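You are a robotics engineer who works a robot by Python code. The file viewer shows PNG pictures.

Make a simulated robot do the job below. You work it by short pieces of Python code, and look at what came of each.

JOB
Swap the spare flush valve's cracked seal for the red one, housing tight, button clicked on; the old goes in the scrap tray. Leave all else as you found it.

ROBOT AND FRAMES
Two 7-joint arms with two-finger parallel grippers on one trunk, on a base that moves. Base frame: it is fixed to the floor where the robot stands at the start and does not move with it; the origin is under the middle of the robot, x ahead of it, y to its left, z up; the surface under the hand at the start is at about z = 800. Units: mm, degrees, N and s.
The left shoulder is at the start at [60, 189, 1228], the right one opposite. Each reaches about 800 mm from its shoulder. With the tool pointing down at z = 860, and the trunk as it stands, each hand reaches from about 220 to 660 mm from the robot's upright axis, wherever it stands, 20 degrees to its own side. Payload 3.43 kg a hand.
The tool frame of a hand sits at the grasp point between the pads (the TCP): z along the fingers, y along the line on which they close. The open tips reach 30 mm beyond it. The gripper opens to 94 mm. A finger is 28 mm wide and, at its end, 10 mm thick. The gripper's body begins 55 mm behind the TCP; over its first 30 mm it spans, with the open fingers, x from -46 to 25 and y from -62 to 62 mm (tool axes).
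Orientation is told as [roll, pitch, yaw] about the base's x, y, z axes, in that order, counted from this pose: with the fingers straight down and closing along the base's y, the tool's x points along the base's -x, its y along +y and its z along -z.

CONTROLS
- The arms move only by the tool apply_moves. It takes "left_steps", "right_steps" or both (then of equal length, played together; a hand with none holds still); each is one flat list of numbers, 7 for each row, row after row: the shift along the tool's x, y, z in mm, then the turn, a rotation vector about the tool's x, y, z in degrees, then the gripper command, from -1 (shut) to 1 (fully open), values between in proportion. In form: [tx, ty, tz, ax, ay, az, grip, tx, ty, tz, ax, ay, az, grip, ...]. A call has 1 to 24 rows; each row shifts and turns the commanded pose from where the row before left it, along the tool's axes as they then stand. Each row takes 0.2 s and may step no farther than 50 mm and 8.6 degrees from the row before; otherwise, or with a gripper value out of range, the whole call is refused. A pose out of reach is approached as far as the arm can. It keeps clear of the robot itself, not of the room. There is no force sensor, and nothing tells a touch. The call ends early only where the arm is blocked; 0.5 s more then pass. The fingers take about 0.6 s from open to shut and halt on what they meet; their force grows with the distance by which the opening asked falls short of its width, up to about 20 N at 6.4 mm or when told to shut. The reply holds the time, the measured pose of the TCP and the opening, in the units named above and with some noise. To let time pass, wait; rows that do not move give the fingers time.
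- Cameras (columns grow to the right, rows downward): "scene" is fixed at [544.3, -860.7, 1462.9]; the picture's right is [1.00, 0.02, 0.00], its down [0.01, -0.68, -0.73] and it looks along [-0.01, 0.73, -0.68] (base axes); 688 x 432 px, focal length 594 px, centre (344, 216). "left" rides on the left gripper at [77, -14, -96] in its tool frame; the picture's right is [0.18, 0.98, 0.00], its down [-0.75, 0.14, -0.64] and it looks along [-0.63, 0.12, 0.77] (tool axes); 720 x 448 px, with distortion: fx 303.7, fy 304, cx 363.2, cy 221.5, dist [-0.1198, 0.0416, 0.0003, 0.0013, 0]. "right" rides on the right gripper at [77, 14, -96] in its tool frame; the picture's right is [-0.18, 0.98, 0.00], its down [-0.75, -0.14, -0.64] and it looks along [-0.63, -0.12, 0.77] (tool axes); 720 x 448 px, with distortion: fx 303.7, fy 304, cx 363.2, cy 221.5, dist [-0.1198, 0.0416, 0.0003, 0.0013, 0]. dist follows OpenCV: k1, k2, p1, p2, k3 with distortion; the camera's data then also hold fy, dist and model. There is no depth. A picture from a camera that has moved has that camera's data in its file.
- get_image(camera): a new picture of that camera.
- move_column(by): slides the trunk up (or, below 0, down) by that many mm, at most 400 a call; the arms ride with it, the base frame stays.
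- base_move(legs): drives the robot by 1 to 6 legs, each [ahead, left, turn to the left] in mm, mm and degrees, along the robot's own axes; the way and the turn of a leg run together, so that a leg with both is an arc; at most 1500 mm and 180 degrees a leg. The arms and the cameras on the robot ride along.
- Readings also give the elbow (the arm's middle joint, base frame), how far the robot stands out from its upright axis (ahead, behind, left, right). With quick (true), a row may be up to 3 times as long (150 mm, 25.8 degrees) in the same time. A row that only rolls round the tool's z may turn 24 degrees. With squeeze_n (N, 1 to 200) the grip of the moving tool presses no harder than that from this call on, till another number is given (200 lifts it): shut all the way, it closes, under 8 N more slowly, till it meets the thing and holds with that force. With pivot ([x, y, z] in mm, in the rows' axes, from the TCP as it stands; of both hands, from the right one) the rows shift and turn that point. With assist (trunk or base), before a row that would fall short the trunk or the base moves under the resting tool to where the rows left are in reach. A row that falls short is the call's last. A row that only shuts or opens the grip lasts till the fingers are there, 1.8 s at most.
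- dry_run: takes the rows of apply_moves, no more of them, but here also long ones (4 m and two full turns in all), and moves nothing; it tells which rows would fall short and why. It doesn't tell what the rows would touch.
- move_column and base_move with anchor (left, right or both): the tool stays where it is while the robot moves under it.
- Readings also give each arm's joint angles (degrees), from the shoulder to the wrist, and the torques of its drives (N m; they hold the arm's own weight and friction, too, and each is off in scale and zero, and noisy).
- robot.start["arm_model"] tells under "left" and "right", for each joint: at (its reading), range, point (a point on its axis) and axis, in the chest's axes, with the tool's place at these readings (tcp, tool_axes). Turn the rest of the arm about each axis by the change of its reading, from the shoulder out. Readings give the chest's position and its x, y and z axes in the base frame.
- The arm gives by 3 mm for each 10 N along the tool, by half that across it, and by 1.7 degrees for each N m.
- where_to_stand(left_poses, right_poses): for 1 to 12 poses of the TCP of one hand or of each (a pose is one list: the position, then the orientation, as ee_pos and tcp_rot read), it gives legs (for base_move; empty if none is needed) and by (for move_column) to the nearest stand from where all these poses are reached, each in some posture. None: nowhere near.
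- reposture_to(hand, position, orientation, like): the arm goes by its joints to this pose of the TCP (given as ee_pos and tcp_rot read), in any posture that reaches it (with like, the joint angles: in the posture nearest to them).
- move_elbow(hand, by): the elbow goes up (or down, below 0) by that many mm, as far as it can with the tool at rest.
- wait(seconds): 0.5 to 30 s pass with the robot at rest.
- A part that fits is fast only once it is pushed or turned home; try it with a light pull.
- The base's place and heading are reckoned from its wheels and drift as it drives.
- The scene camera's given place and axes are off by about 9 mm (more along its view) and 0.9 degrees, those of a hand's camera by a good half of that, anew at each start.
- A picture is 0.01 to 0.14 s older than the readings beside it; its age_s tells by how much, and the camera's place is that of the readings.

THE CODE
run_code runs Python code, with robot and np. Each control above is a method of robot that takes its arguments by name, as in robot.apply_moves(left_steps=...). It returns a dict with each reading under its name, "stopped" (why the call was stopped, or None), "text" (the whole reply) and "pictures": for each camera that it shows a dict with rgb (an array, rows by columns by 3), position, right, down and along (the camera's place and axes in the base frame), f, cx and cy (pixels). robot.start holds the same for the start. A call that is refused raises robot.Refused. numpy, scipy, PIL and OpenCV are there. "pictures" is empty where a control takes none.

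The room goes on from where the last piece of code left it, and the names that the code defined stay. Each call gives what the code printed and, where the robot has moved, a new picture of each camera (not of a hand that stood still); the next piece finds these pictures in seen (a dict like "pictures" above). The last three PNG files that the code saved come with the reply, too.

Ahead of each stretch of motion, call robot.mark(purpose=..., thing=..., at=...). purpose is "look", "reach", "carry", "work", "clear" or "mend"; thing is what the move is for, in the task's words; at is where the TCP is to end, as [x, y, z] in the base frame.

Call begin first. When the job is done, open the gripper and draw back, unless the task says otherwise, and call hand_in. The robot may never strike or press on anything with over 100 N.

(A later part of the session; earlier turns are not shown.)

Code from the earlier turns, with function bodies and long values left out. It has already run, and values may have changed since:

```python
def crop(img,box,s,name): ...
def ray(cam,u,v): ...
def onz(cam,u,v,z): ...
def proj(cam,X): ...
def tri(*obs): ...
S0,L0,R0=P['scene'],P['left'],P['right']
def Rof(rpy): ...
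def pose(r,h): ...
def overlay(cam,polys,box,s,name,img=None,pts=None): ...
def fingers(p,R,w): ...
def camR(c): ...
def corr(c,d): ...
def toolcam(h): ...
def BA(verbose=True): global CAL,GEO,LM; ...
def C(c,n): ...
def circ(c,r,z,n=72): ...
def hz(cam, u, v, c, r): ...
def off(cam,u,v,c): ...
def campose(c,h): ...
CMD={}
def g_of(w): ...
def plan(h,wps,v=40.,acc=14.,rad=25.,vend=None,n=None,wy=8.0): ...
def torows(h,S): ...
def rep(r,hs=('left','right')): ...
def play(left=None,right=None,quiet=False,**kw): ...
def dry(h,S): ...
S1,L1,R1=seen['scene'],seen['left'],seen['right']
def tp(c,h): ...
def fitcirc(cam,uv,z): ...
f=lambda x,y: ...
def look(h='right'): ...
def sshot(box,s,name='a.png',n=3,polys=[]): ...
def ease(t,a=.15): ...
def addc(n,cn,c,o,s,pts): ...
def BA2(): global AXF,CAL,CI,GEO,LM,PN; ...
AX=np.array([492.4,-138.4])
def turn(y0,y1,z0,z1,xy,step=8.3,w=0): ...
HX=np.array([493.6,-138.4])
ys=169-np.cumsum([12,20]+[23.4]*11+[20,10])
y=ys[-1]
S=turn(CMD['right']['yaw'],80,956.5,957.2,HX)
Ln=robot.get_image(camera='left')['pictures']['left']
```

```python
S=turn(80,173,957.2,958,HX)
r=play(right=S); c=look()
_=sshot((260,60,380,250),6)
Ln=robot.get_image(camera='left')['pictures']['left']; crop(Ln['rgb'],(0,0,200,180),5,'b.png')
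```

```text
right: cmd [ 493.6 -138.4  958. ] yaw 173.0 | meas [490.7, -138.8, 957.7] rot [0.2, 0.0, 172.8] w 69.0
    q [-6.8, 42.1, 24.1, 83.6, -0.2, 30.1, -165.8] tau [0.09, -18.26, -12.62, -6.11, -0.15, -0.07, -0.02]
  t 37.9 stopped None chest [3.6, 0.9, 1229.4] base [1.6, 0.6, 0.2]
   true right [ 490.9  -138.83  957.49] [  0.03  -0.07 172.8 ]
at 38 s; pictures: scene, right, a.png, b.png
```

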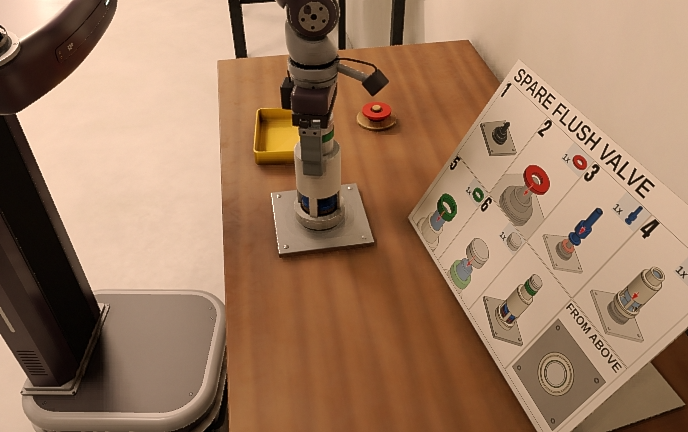

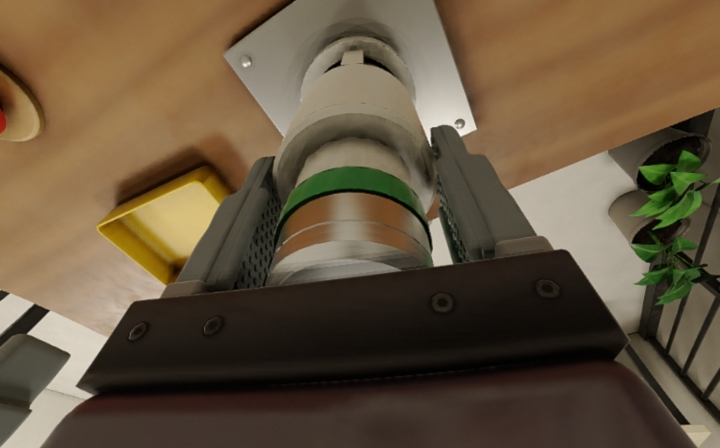

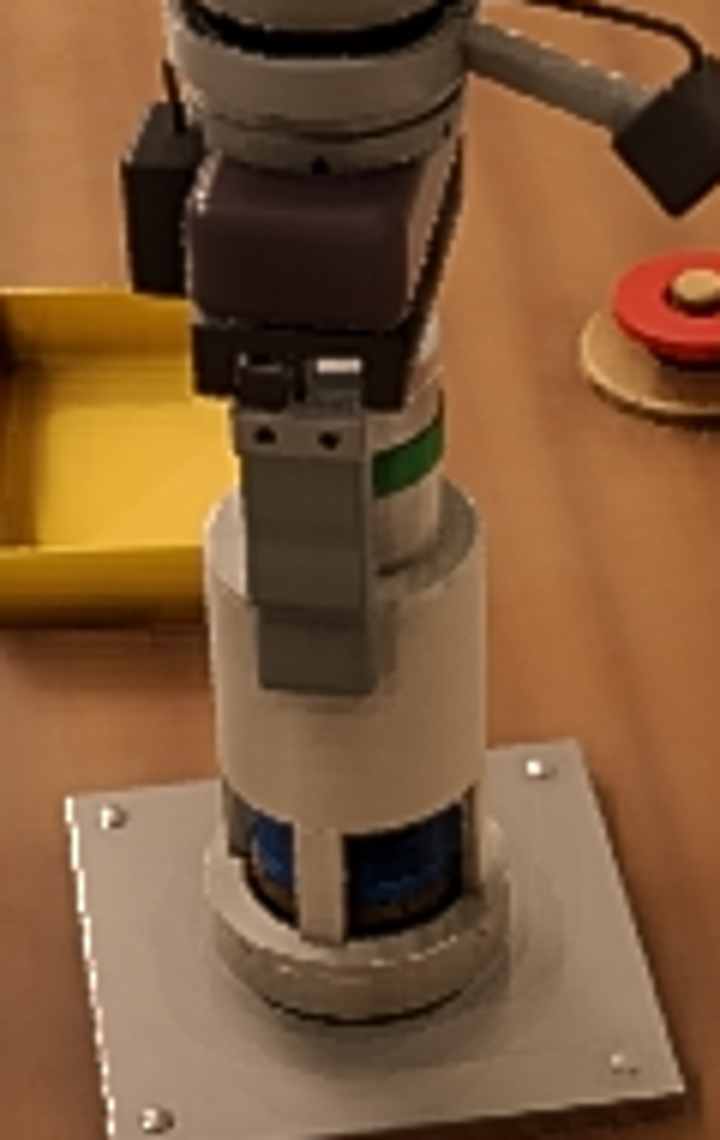

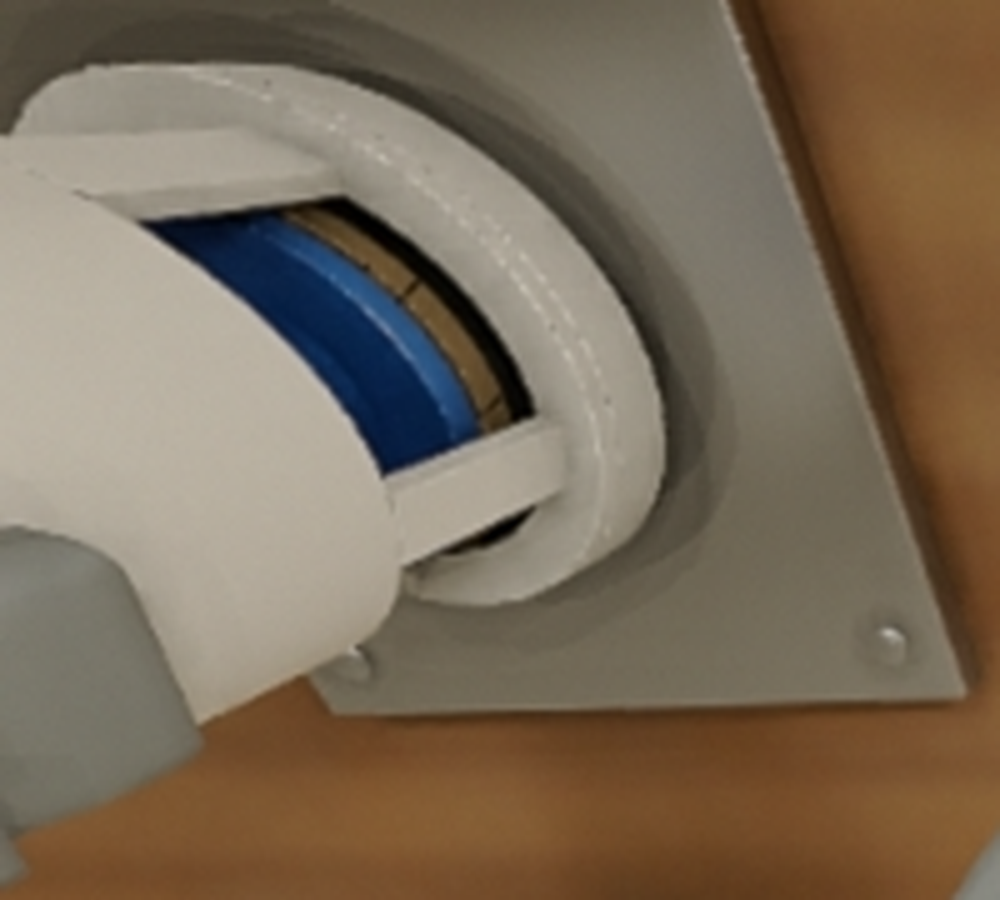

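```python
r=play(right=[[*HX,959.2,173,0],[*HX,960.5,173,0]]); c=look()
Ln=robot.get_image(camera='left')['pictures']['left']; crop(Ln['rgb'],(0,0,200,180),5,'b.png')
```

```text
right: cmd [ 493.6 -138.4  960.5] yaw 173.0 | meas [490.7, -138.8, 957.7] rot [0.2, 0.0, 172.8] w 69.0
    q [-6.8, 41.9, 24.1, 83.8, -0.2, 30.0, -165.8] tau [0.39, -21.33, -13.72, -6.18, -0.13, 0.14, 0.04]
  t 38.4 stopped None chest [5.1, -0.1, 1229.8] base [1.6, 0.6, 0.2]
   true right [ 490.92 -138.92  957.47] [  0.02  -0.06 172.8 ]
at 38 s; pictures: scene, b.png
```

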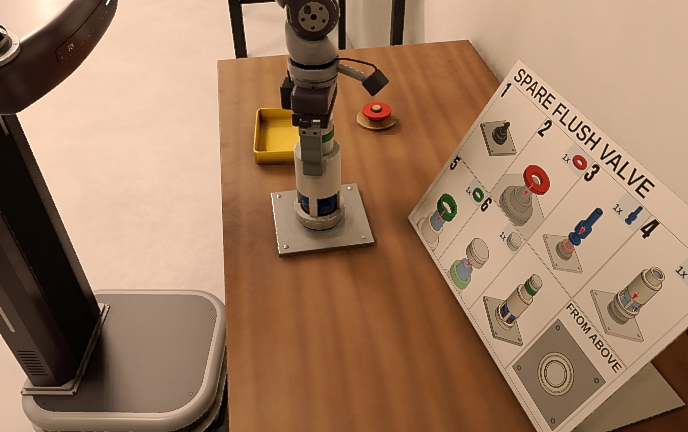

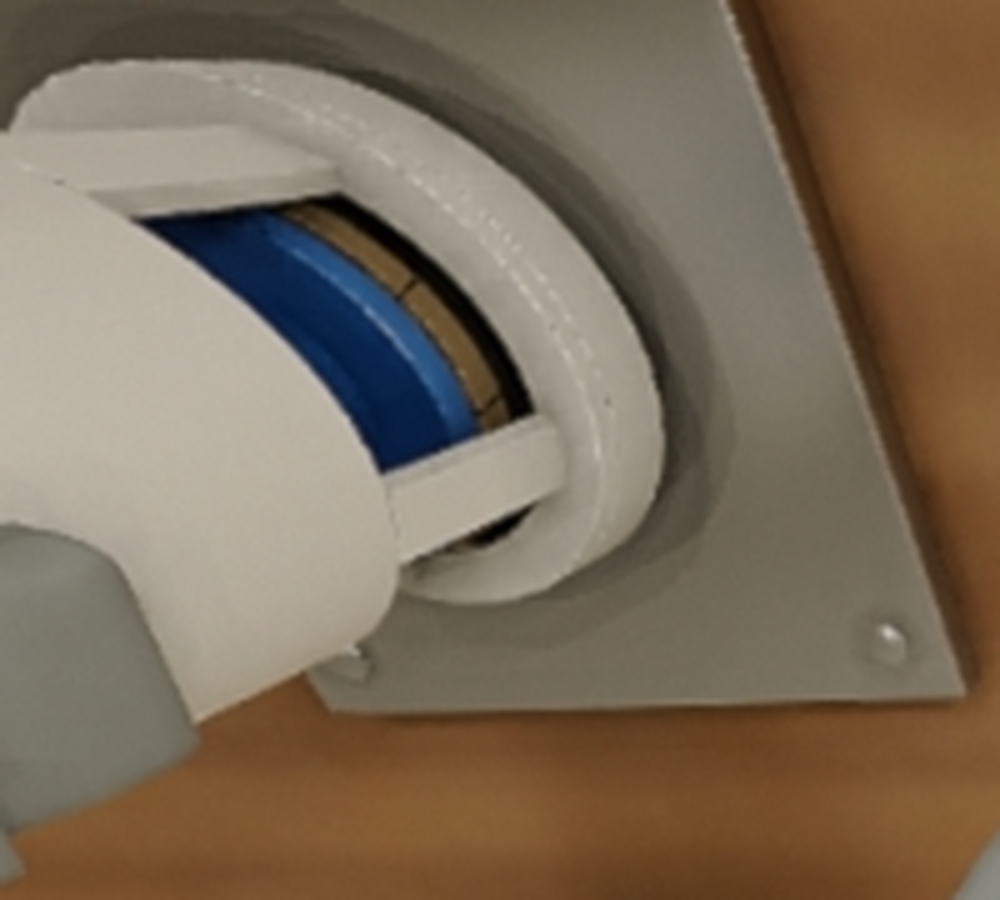

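```python
S=[[*HX,956,173,0],[*HX,956,173,84],[*HX,954.5,170,84]]
ys=170-np.cumsum([12,20]+[22.5]*9+[18,8])
S+=[[*HX,954.5,y,84] for y in ys]
y=ys[-1]; print(y)
S+=[[*HX,954.5,y,0]]
r=play(right=S); c=look()
S=turn(y,y+110,954.5,958,HX)
r=play(right=S); c=look()
_=sshot((260,60,380,250),6)
Ln=robot.get_image(camera='left')['pictures']['left']; crop(Ln['rgb'],(0,0,200,180),5,'b.png')
```

```text
-90.5
right: cmd [ 493.6 -138.4  954.5] yaw -90.5 | meas [491.7, -137.3, 955.5] rot [0.2, -0.1, -91.0] w 69.0
    q [-6.8, 41.6, 25.7, 82.4, -0.4, 30.0, 98.1] tau [-0.07, -13.73, -9.07, -3.99, 0.07, 0.3, 0.01]
  t 43.1 stopped None chest [3.4, -0.5, 1230.1] base [1.6, 0.6, 0.2]
   true right [ 492.89 -139.06  955.72] [  0.29   0.01 -90.96]
right: cmd [ 493.6 -138.4  958. ] yaw 19.5 | meas [492.9, -138.3, 961.2] rot [0.0, 0.0, 19.2] w 69.0
    q [-6.7, 41.1, 25.8, 82.0, -0.1, 30.9, -12.4] tau [0.1, -14.27, -9.38, -4.29, -0.07, -0.04, 0.03]
  t 46.8 stopped None chest [3.3, -0.7, 1230.1] base [1.6, 0.6, 0.2]
   true right [ 493.61 -138.12  960.03] [-0.04 -0.02 19.21]
at 47 s; pictures: scene, right, a.png, b.png
```

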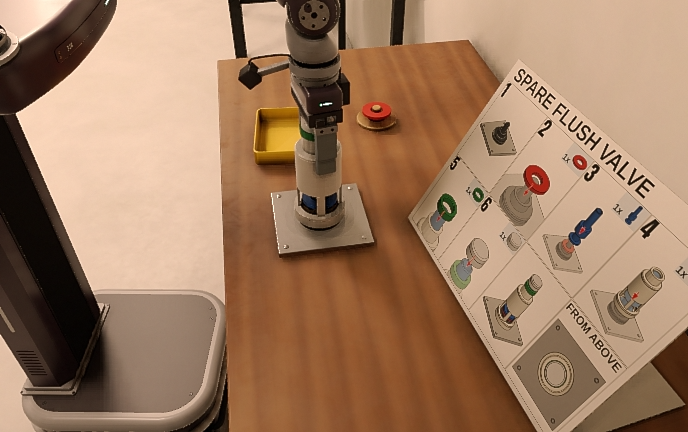

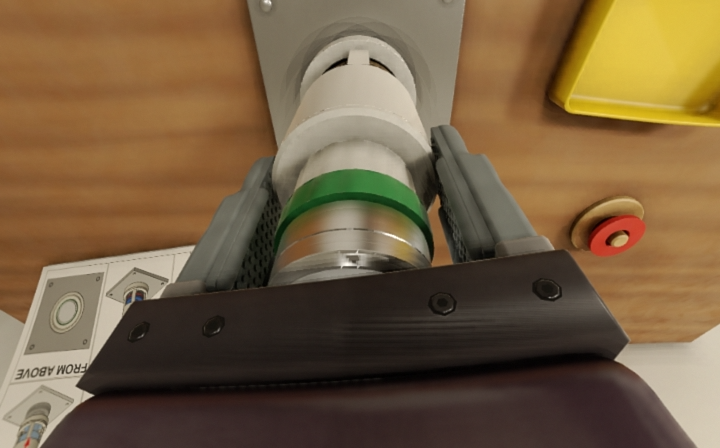

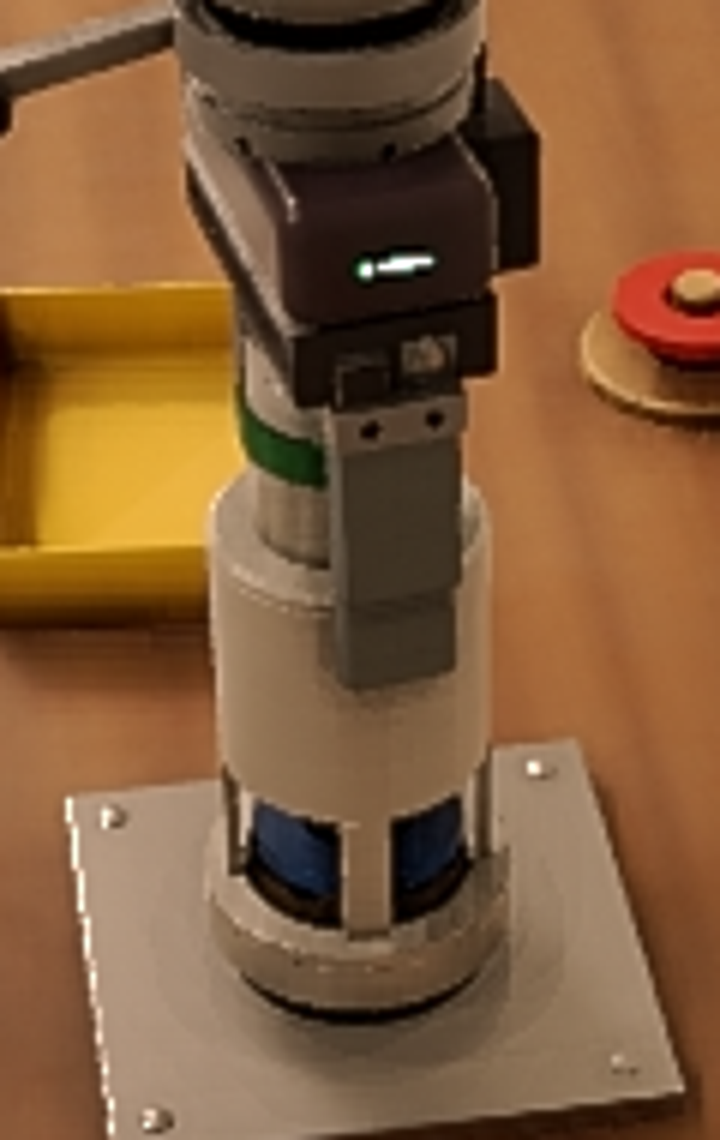

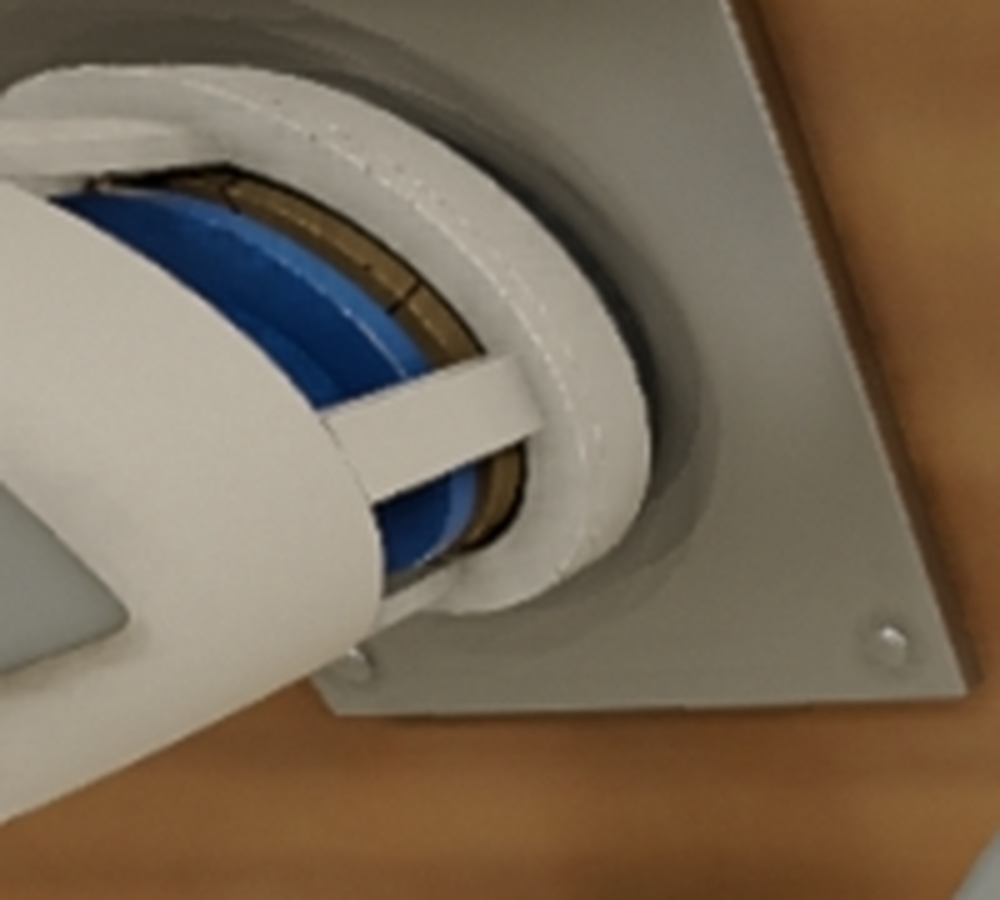

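```python
R5=seen['right']
robot.mark(purpose='carry',thing='housing with plunger, ring and button',at=[HX[0],HX[1],1045])
S=plan('right',[(*HX,985,19.5,0,9),(*HX,1045,19.5,0,16)],acc=5)
print(S[:,2])
r=play(right=S); c=look()
_=sshot((260,60,380,250),6)
Ln=robot.get_image(camera='left')['pictures']['left']; crop(Ln['rgb'],(0,0,200,180),5,'b.png')
```

```text
[ 962.43  970.91  979.81  989.19 1002.71 1018.54 1032.24 1041.07 1045.  ]
right: cmd [ 493.6 -138.4 1045. ] yaw 19.5 | meas [491.0, -138.0, 1046.2] rot [-0.1, 0.0, 19.1] w 69.0
    q [-6.9, 30.8, 22.1, 86.1, -0.1, 40.7, -12.2] tau [0.05, -14.34, -9.99, -4.8, 0.03, 0.15, -0.01]
  t 49.0 stopped None chest [3.3, -0.6, 1230.1] base [1.6, 0.6, 0.2]
   true right [ 493.14 -136.53 1045.95] [ 0.    0.04 19.04]
at 49 s; pictures: scene, right, a.png, b.png
```

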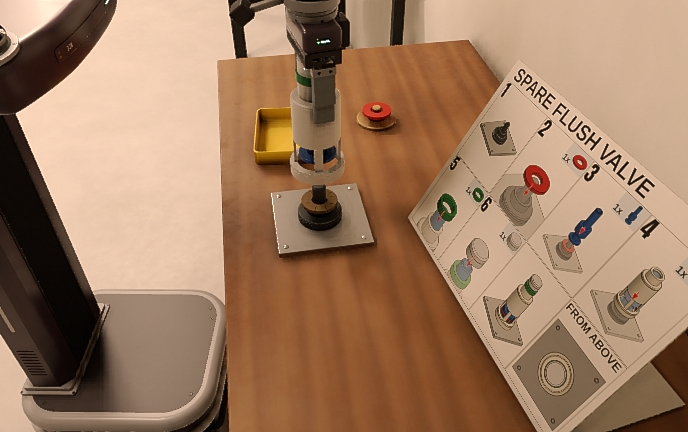

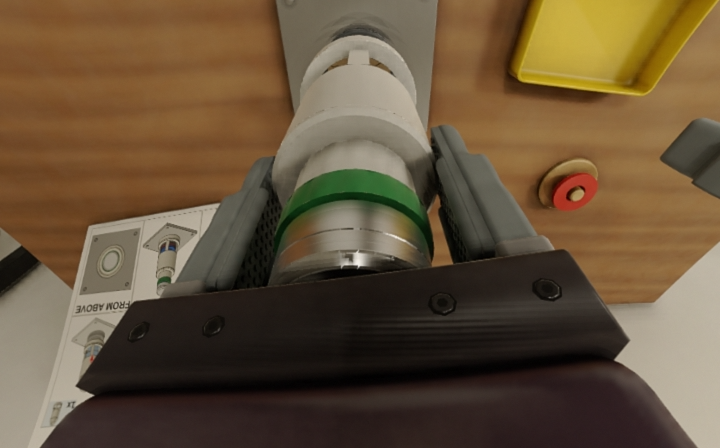

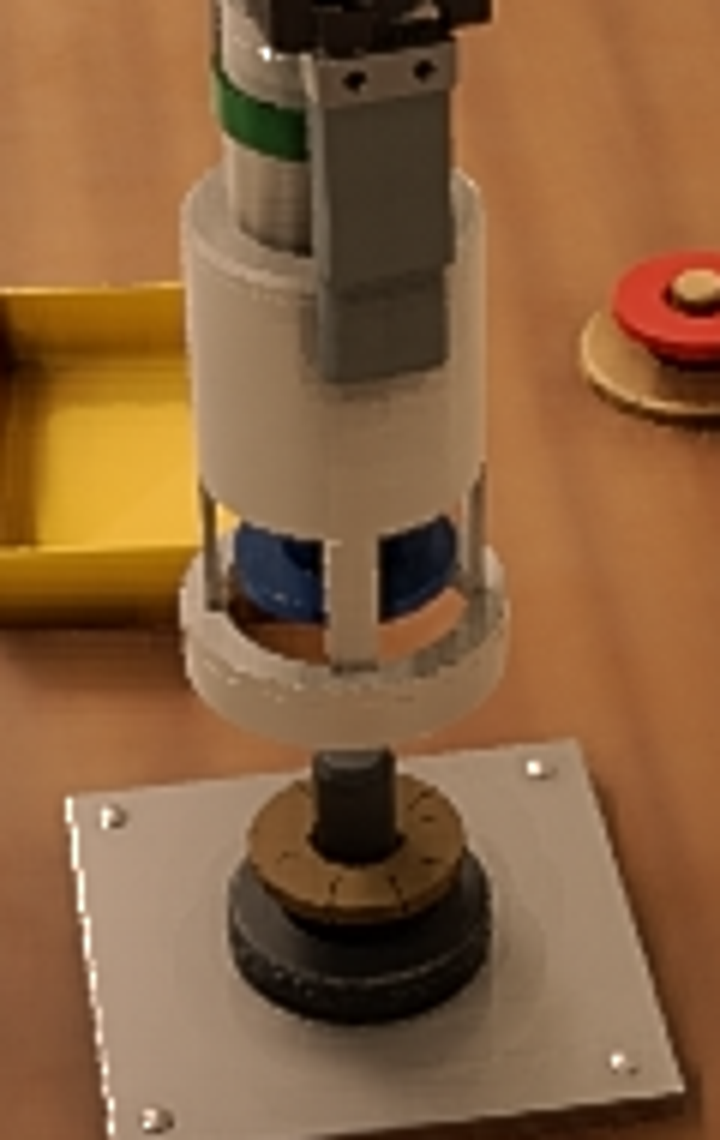

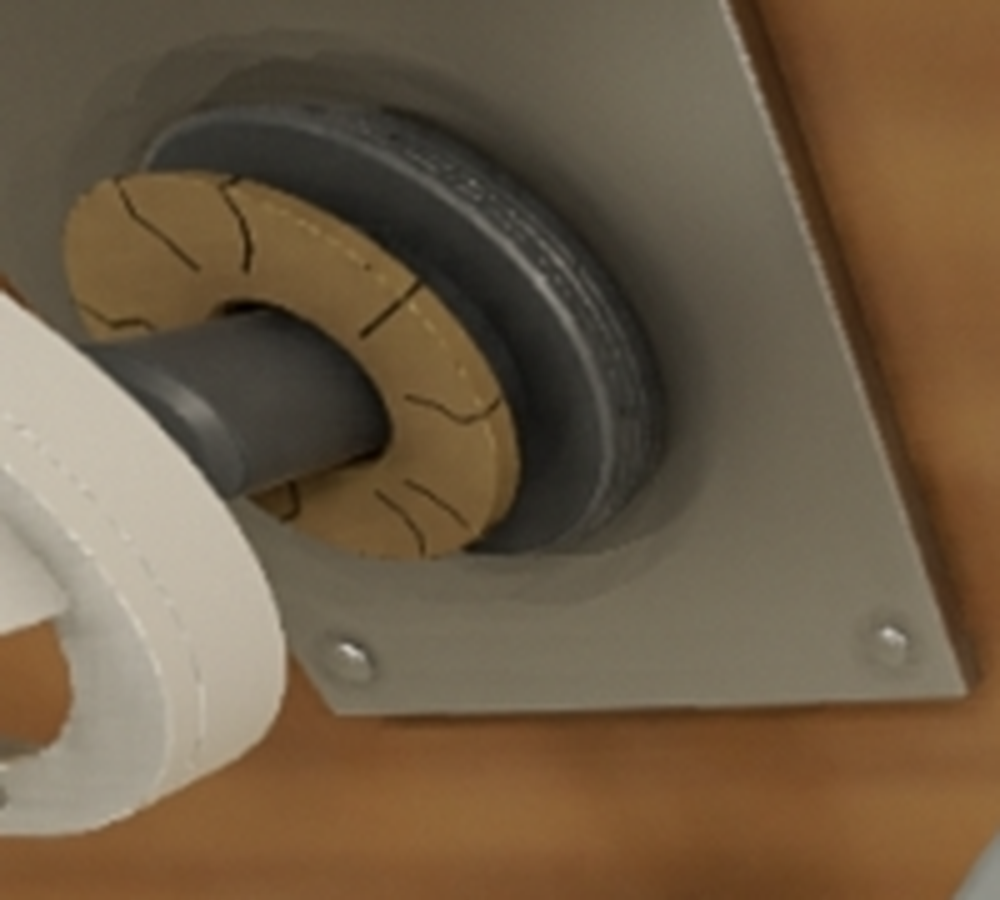

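```python
S6=dict(S0); S6['rgb']=_; L6=Ln; R6=seen['right']
Sc=C(S0,'scene');Lc=C(L6,'left')
fs=lambda x,y:(260+x/6,60+y/6); fl=lambda x,y:(x/5,y/5)
print('seal w',off(Sc,*fs(247,845),AX),off(Sc,*fs(467,840),AX),'post',off(Sc,*fs(313,800),AX),off(Sc,*fs(396,800),AX),'boss',off(Sc,*fs(229,920),AX),off(Sc,*fs(492,915),AX))
prof=[(29.5,842),(29.5,837),(11,872),(12.5,842),(35.5,824),(35.5,808)]
polys=[circ(AX,a,b) for a,b in prof]
overlay(Sc,polys,(285,170,355,240),14,'a.png',img=_)
overlay(Lc,polys,(0,10,150,130),8,'b.png')
PG=LM['peg']
prof=[(8.5,828.5),(29.5,824),(29.5,819),(12.5,824),(42,804)]
overlay(C(L1,'left'),[circ(PG,a,b) for a,b in prof],(335,160,430,240),12,'c.png')
```

```text
seal w -29.207021922707668 29.716091764970542 post -11.03582956737616 10.959689739967855 boss -35.37169089357613 36.3631809264737
at 49 s; pictures: a.png, b.png, c.png
```

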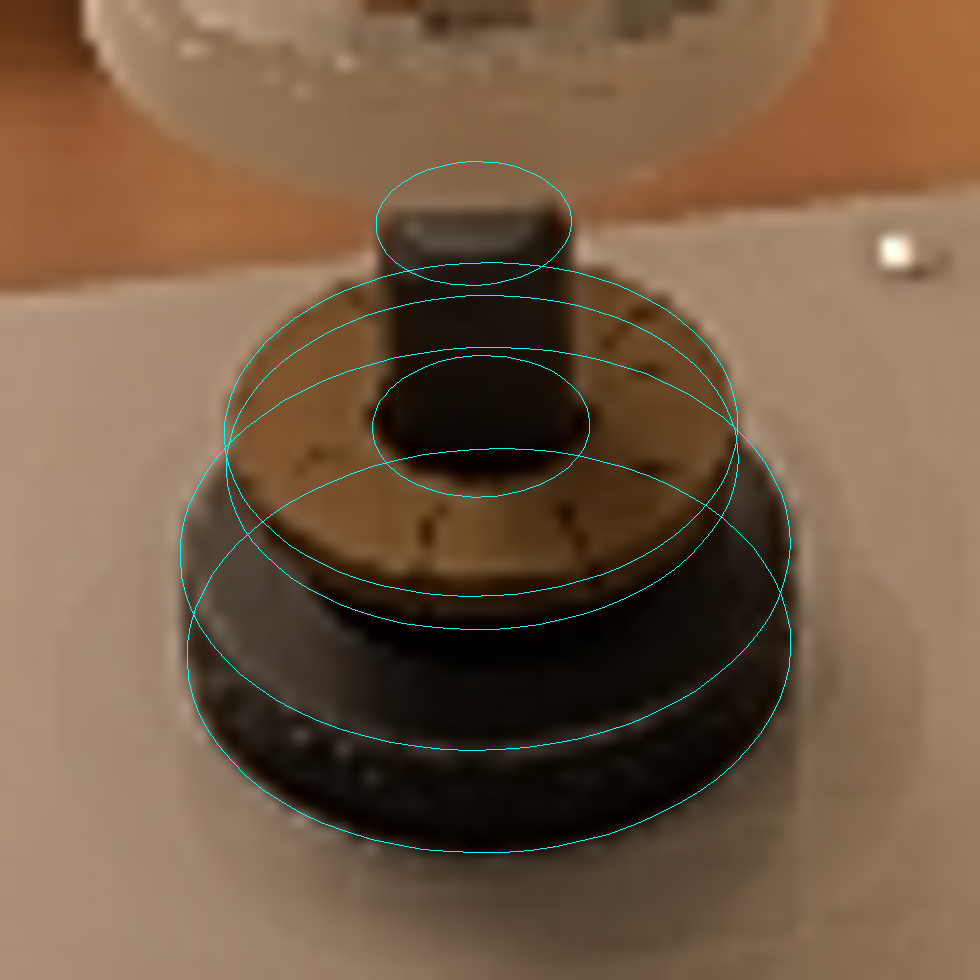

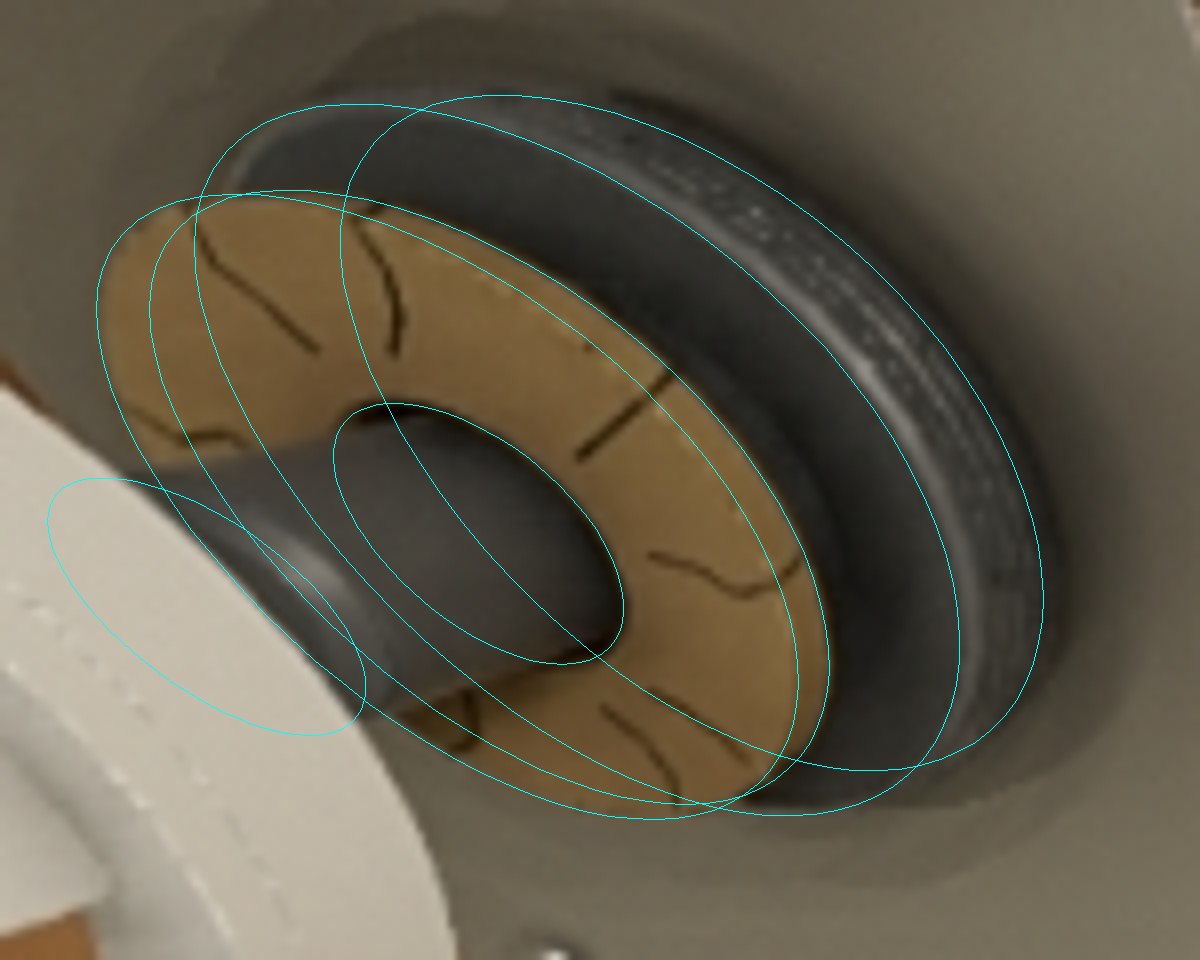

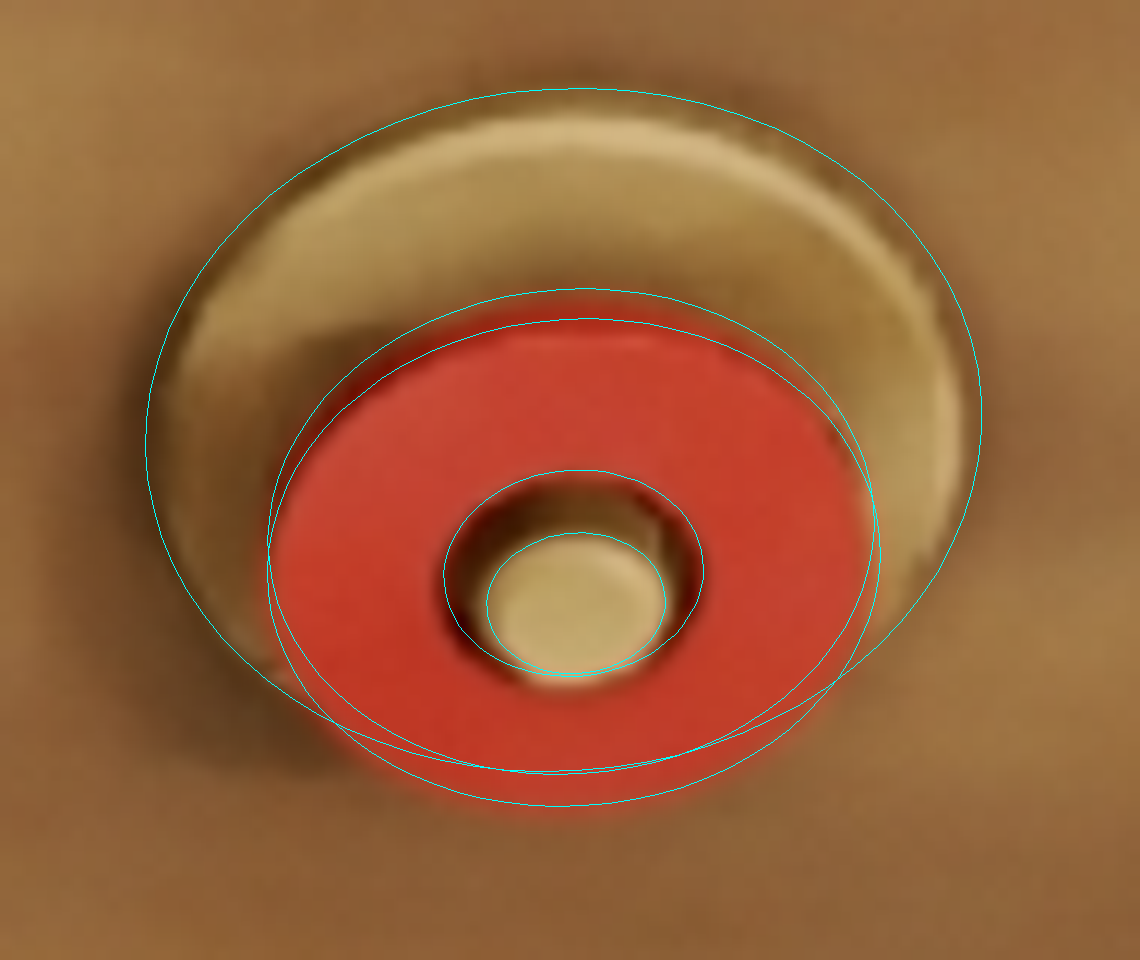

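```python
Sr=plan('right',[(590,-290,1048,97,0)],v=22,acc=5,wy=8)
Sl=plan('left',[(493,-138.8,935,0,82),(493,-138.8,890,0,82)],v=34,acc=9,rad=30,n=len(Sr)+3)
print(len(Sr),len(Sl)); print(np.c_[Sl[:len(Sr),:3],Sr[:,:4]]); print(Sl[len(Sr):]); dry('right',Sr);dry('left',Sl)
robot.mark(purpose='reach',thing='cracked seal',at=[493,-138.8,861])
r=play(left=Sl,right=Sr); L7=look('left'); c=look()
prof=[(29.5,842),(29.5,837),(11,871),(12.7,842),(35.5,822),(35.5,808)]
polys=[circ(AX,a,b) for a,b in prof]
overlay(C(L7,'left'),polys,(240,30,480,240),5,'b.png',pts=np.array(list(LM.values())))
_=sshot((270,130,370,250),8)
```

```text
14 17
[[ 465.51  110.39 1000.78  495.51 -141.4  1045.06   21.03]
 [ 466.49  101.45  998.42  499.49 -147.66 1045.18   24.23]
 [ 467.96   88.19  994.92  505.55 -157.19 1045.37   29.1 ]
 [ 469.9    70.61  990.28  513.68 -169.98 1045.62   35.64]
 [ 472.3    48.81  984.53  523.19 -184.93 1045.92   43.29]
 [ 474.85   25.7   978.42  532.72 -199.92 1046.22   50.95]
 [ 477.4     2.58  972.32  542.26 -214.92 1046.51   58.62]
 [ 479.95  -20.53  966.22  551.79 -229.92 1046.81   66.28]
 [ 482.5   -43.64  960.12  561.33 -244.91 1047.11   73.95]
 [ 485.05  -66.75  954.02  570.78 -259.78 1047.4    81.55]
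 [ 487.6   -89.86  947.92  578.7  -272.24 1047.65   87.92]
 [ 490.15 -112.97  941.82  584.55 -281.42 1047.83   92.61]
 [ 492.29 -132.33  932.09  588.31 -287.34 1047.95   95.64]
 [ 492.98 -138.66  915.97  590.   -290.   1048.     97.  ]]
[[ 493.   -138.8   902.82    0.     82.  ]
 [ 493.   -138.8   894.16    0.     82.  ]
 [ 493.   -138.8   890.      0.     82.  ]]
right hand would fall short: row 12, 14 (row 12: joint 6 at its end (1 is at the shoulder); short by 4.0 mm and 1.0 degrees; the last pose is in reach with the trunk moved by 50.0 mm; with assist the robot looks for a place from which the rows are in reach)
left hand would fall short: row 10, 11, 12, 13, 14, 15, 16, 17 (row 10: the arm would meet the other arm; short by 20.0 mm and 0.0 degrees; no clear posture reaches the last pose from here; it does with the base 0.0 mm ahead and -100.0 to the left; it does with the tool turned by [0.0, -30.0, 0.0] degrees about the base axes; with assist the robot looks for a place from which the rows are in reach)
left: cmd [ 493.  -138.8  890. ] yaw 0.0 | meas [486.4, -112.2, 942.6] rot [0.1, -0.2, -0.3] w 84.1
    q [-35.3, 61.7, 13.2, 59.5, -0.2, 45.4, 35.2] tau [-0.19, -16.33, -9.59, -4.2, -0.04, -0.01, -0.1]
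right: cmd [ 590. -290. 1048.] yaw 97.0 | meas [580.6, -280.6, 1048.2] rot [-0.2, 0.0, 90.9] w 69.0
    q [9.9, 52.4, 7.2, 64.3, -0.1, 55.8, -100.6] tau [-0.18, -17.39, -10.8, -5.66, 0.04, 0.04, 0.01]
  t 52.9 stopped None chest [3.7, -1.5, 1231.0] base [1.6, 0.6, 0.2]
   true left [ 487.63 -112.78  941.65] [ 0.08 -0.02 -0.38]
   true right [ 579.94 -280.1  1047.04] [ 0.    0.04 90.78]
at 53 s; pictures: scene, right, left, b.png, a.png
```

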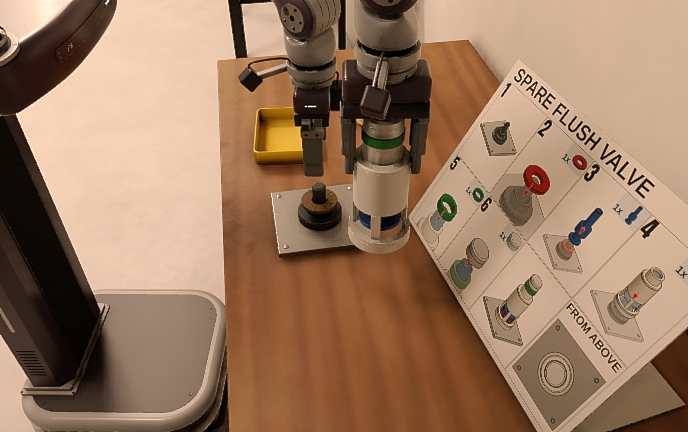

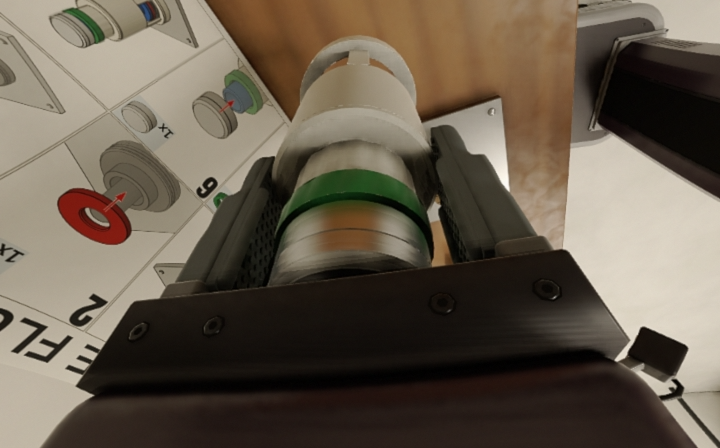

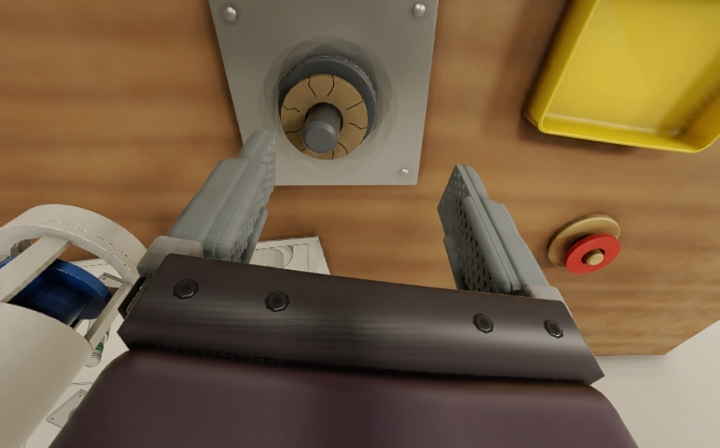

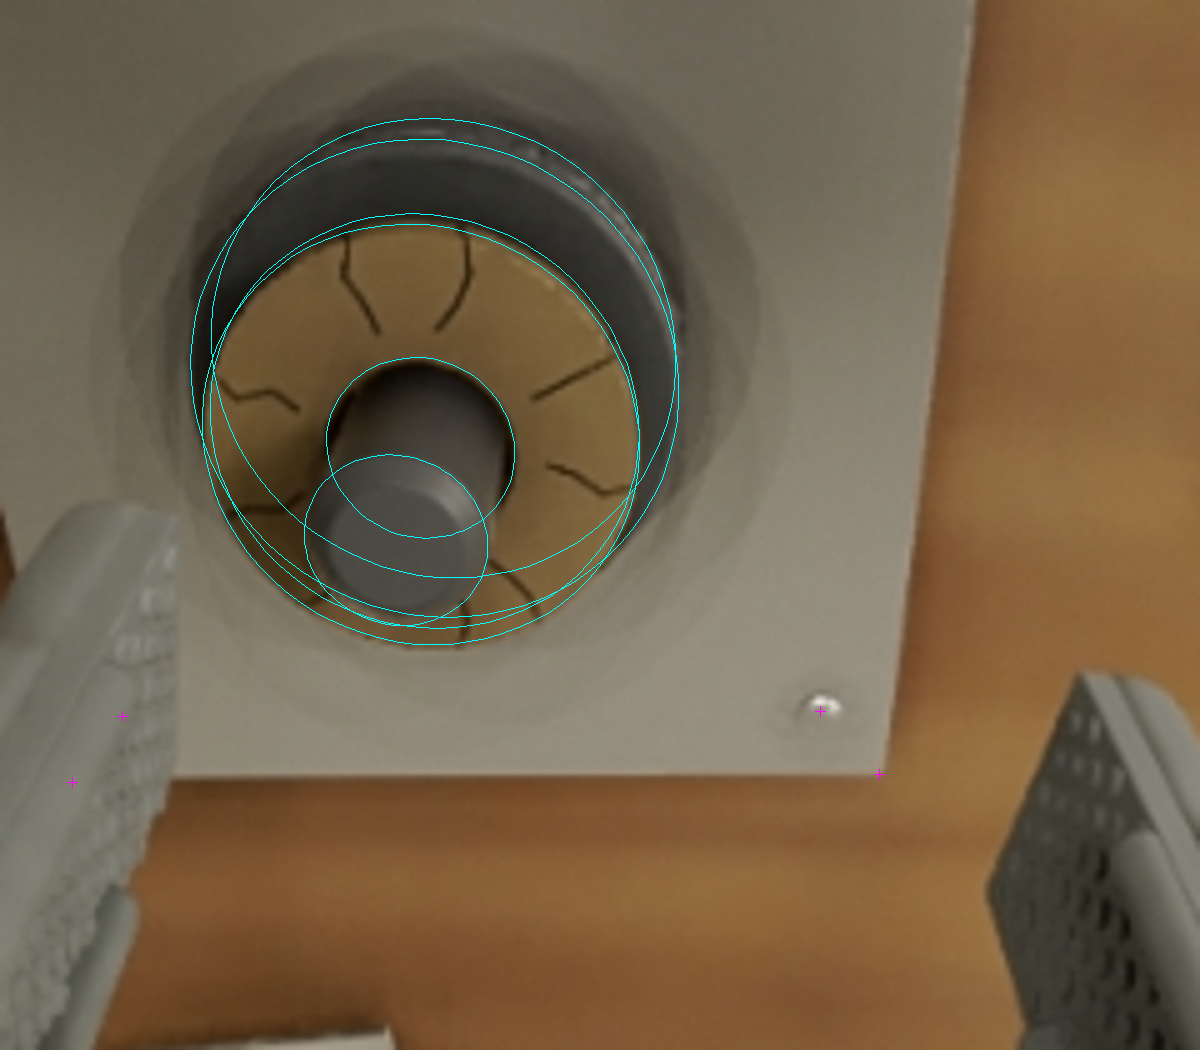

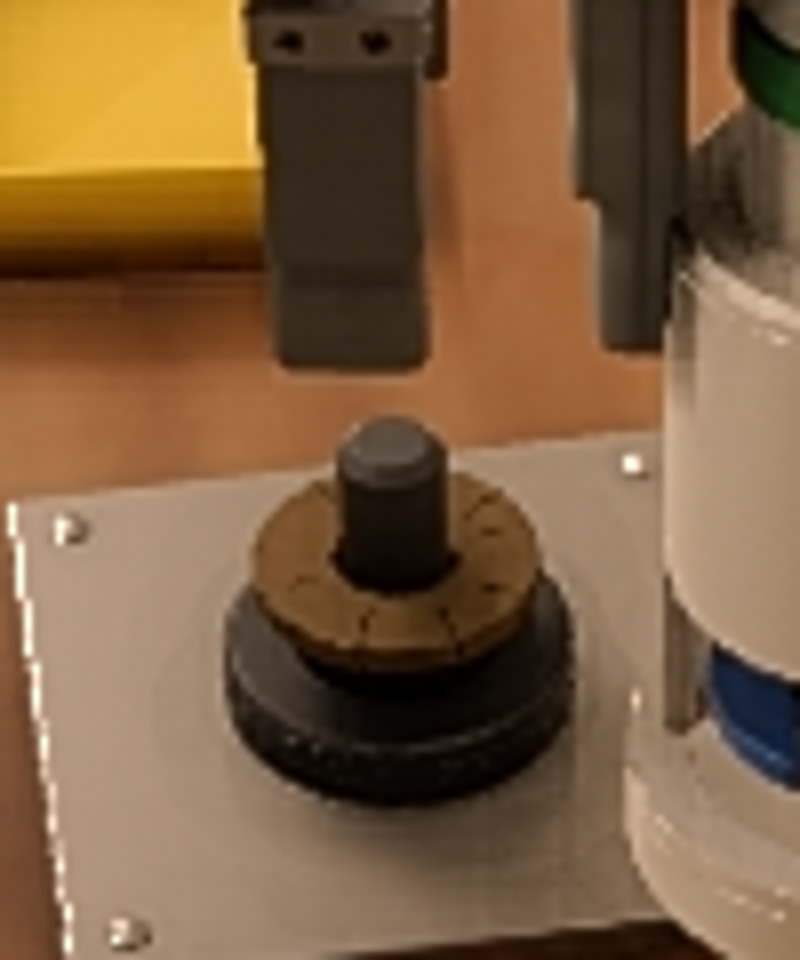

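```python
print(r['text'])
CMD['left']=dict(p=np.array([488.0,-112.8,941.0]),R=Rof([0.05,-0.1,-0.3]),yaw=-0.3,w=84.)
CMD['right']=dict(p=np.array([580.5,-280.4,1047.]),R=Rof([-0.1,0,90.85]),yaw=90.85,w=0.)
Sl=plan('left',[(493,-138.8,925,0,82),(493,-138.8,861,0,78)],v=20,acc=8,rad=20)
dry('left',Sl)
```

```text
time_s: 52.9
left_ee_pos: [486.4, -112.2, 942.6]
left_tcp_rot: [0.1, -0.2, -0.3]
left_grip_width: 84.1
left_joint angles: [-35.3, 61.7, 13.2, 59.5, -0.2, 45.4, 35.2]
left_joint torques: [-0.19, -16.33, -9.59, -4.2, -0.04, -0.01, -0.1]
left_elbow: [305.4, 16.4, 1311.1]
right_ee_pos: [580.6, -280.6, 1048.2]
right_tcp_rot: [-0.2, 0.0, 90.9]
right_grip_width: 69.0
right_joint angles: [9.9, 52.4, 7.2, 64.3, -0.1, 55.8, -100.6]
right_joint torques: [-0.18, -17.39, -10.8, -5.66, 0.04, 0.04, 0.01]
right_elbow: [335.4, -237.3, 1375.8]
right hand out of reach, approached as far as the arm can: row 12 (row 12: joint 6 at its end (1 is at the shoulder); short by 4.0 mm and 1.0 degrees)
left joints allow a turn about the tool's z of: [200.0, -130.0]
right joints allow a turn about the tool's z of: [270.0, -70.0]
trunk travel left (down, up): [-803.0, 187.0]
robot x, y, heading: [1.6, 0.6, 0.2]
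stands out: [629.0, 230.0, 279.0, 385.0]
chest position: [3.7, -1.5, 1231.0]
chest axes: [[1.0, 0.0, -0.0026], [0.0, 1.0, 0.0013], [0.0026, -0.0013, 1.0]]
every row is in reach
at 53 s; pictures: scene
```

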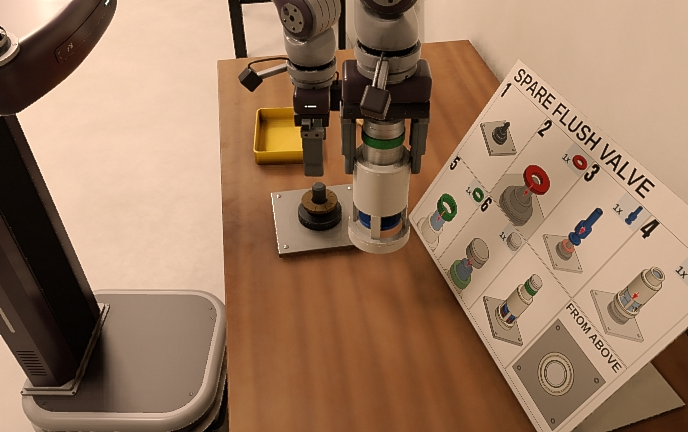

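```python
robot.mark(purpose='reach',thing='cracked seal',at=[493,-138.8,861])
r=play(left=Sl); L8=look('left')
overlay(C(L8,'left'),polys,(240,80,500,280),5,'b.png',pts=np.array(list(LM.values())))
_=sshot((270,150,370,250),9)
```

```text
left: cmd [ 493.  -138.8  861. ] yaw 0.0 | meas [494.8, -136.2, 863.7] rot [0.0, -0.2, 0.1] w 78.6
    q [-37.0, 80.1, 8.5, 43.8, -0.2, 47.3, 37.1] tau [-0.54, -17.43, -9.36, -4.15, -0.04, -0.08, -0.1]
  t 54.7 stopped None chest [3.8, -1.6, 1231.0] base [1.6, 0.6, 0.2]
   true left [ 492.95 -136.43  862.44] [ 0.04 -0.02 -0.07]
at 55 s; pictures: scene, left, b.png, a.png
```

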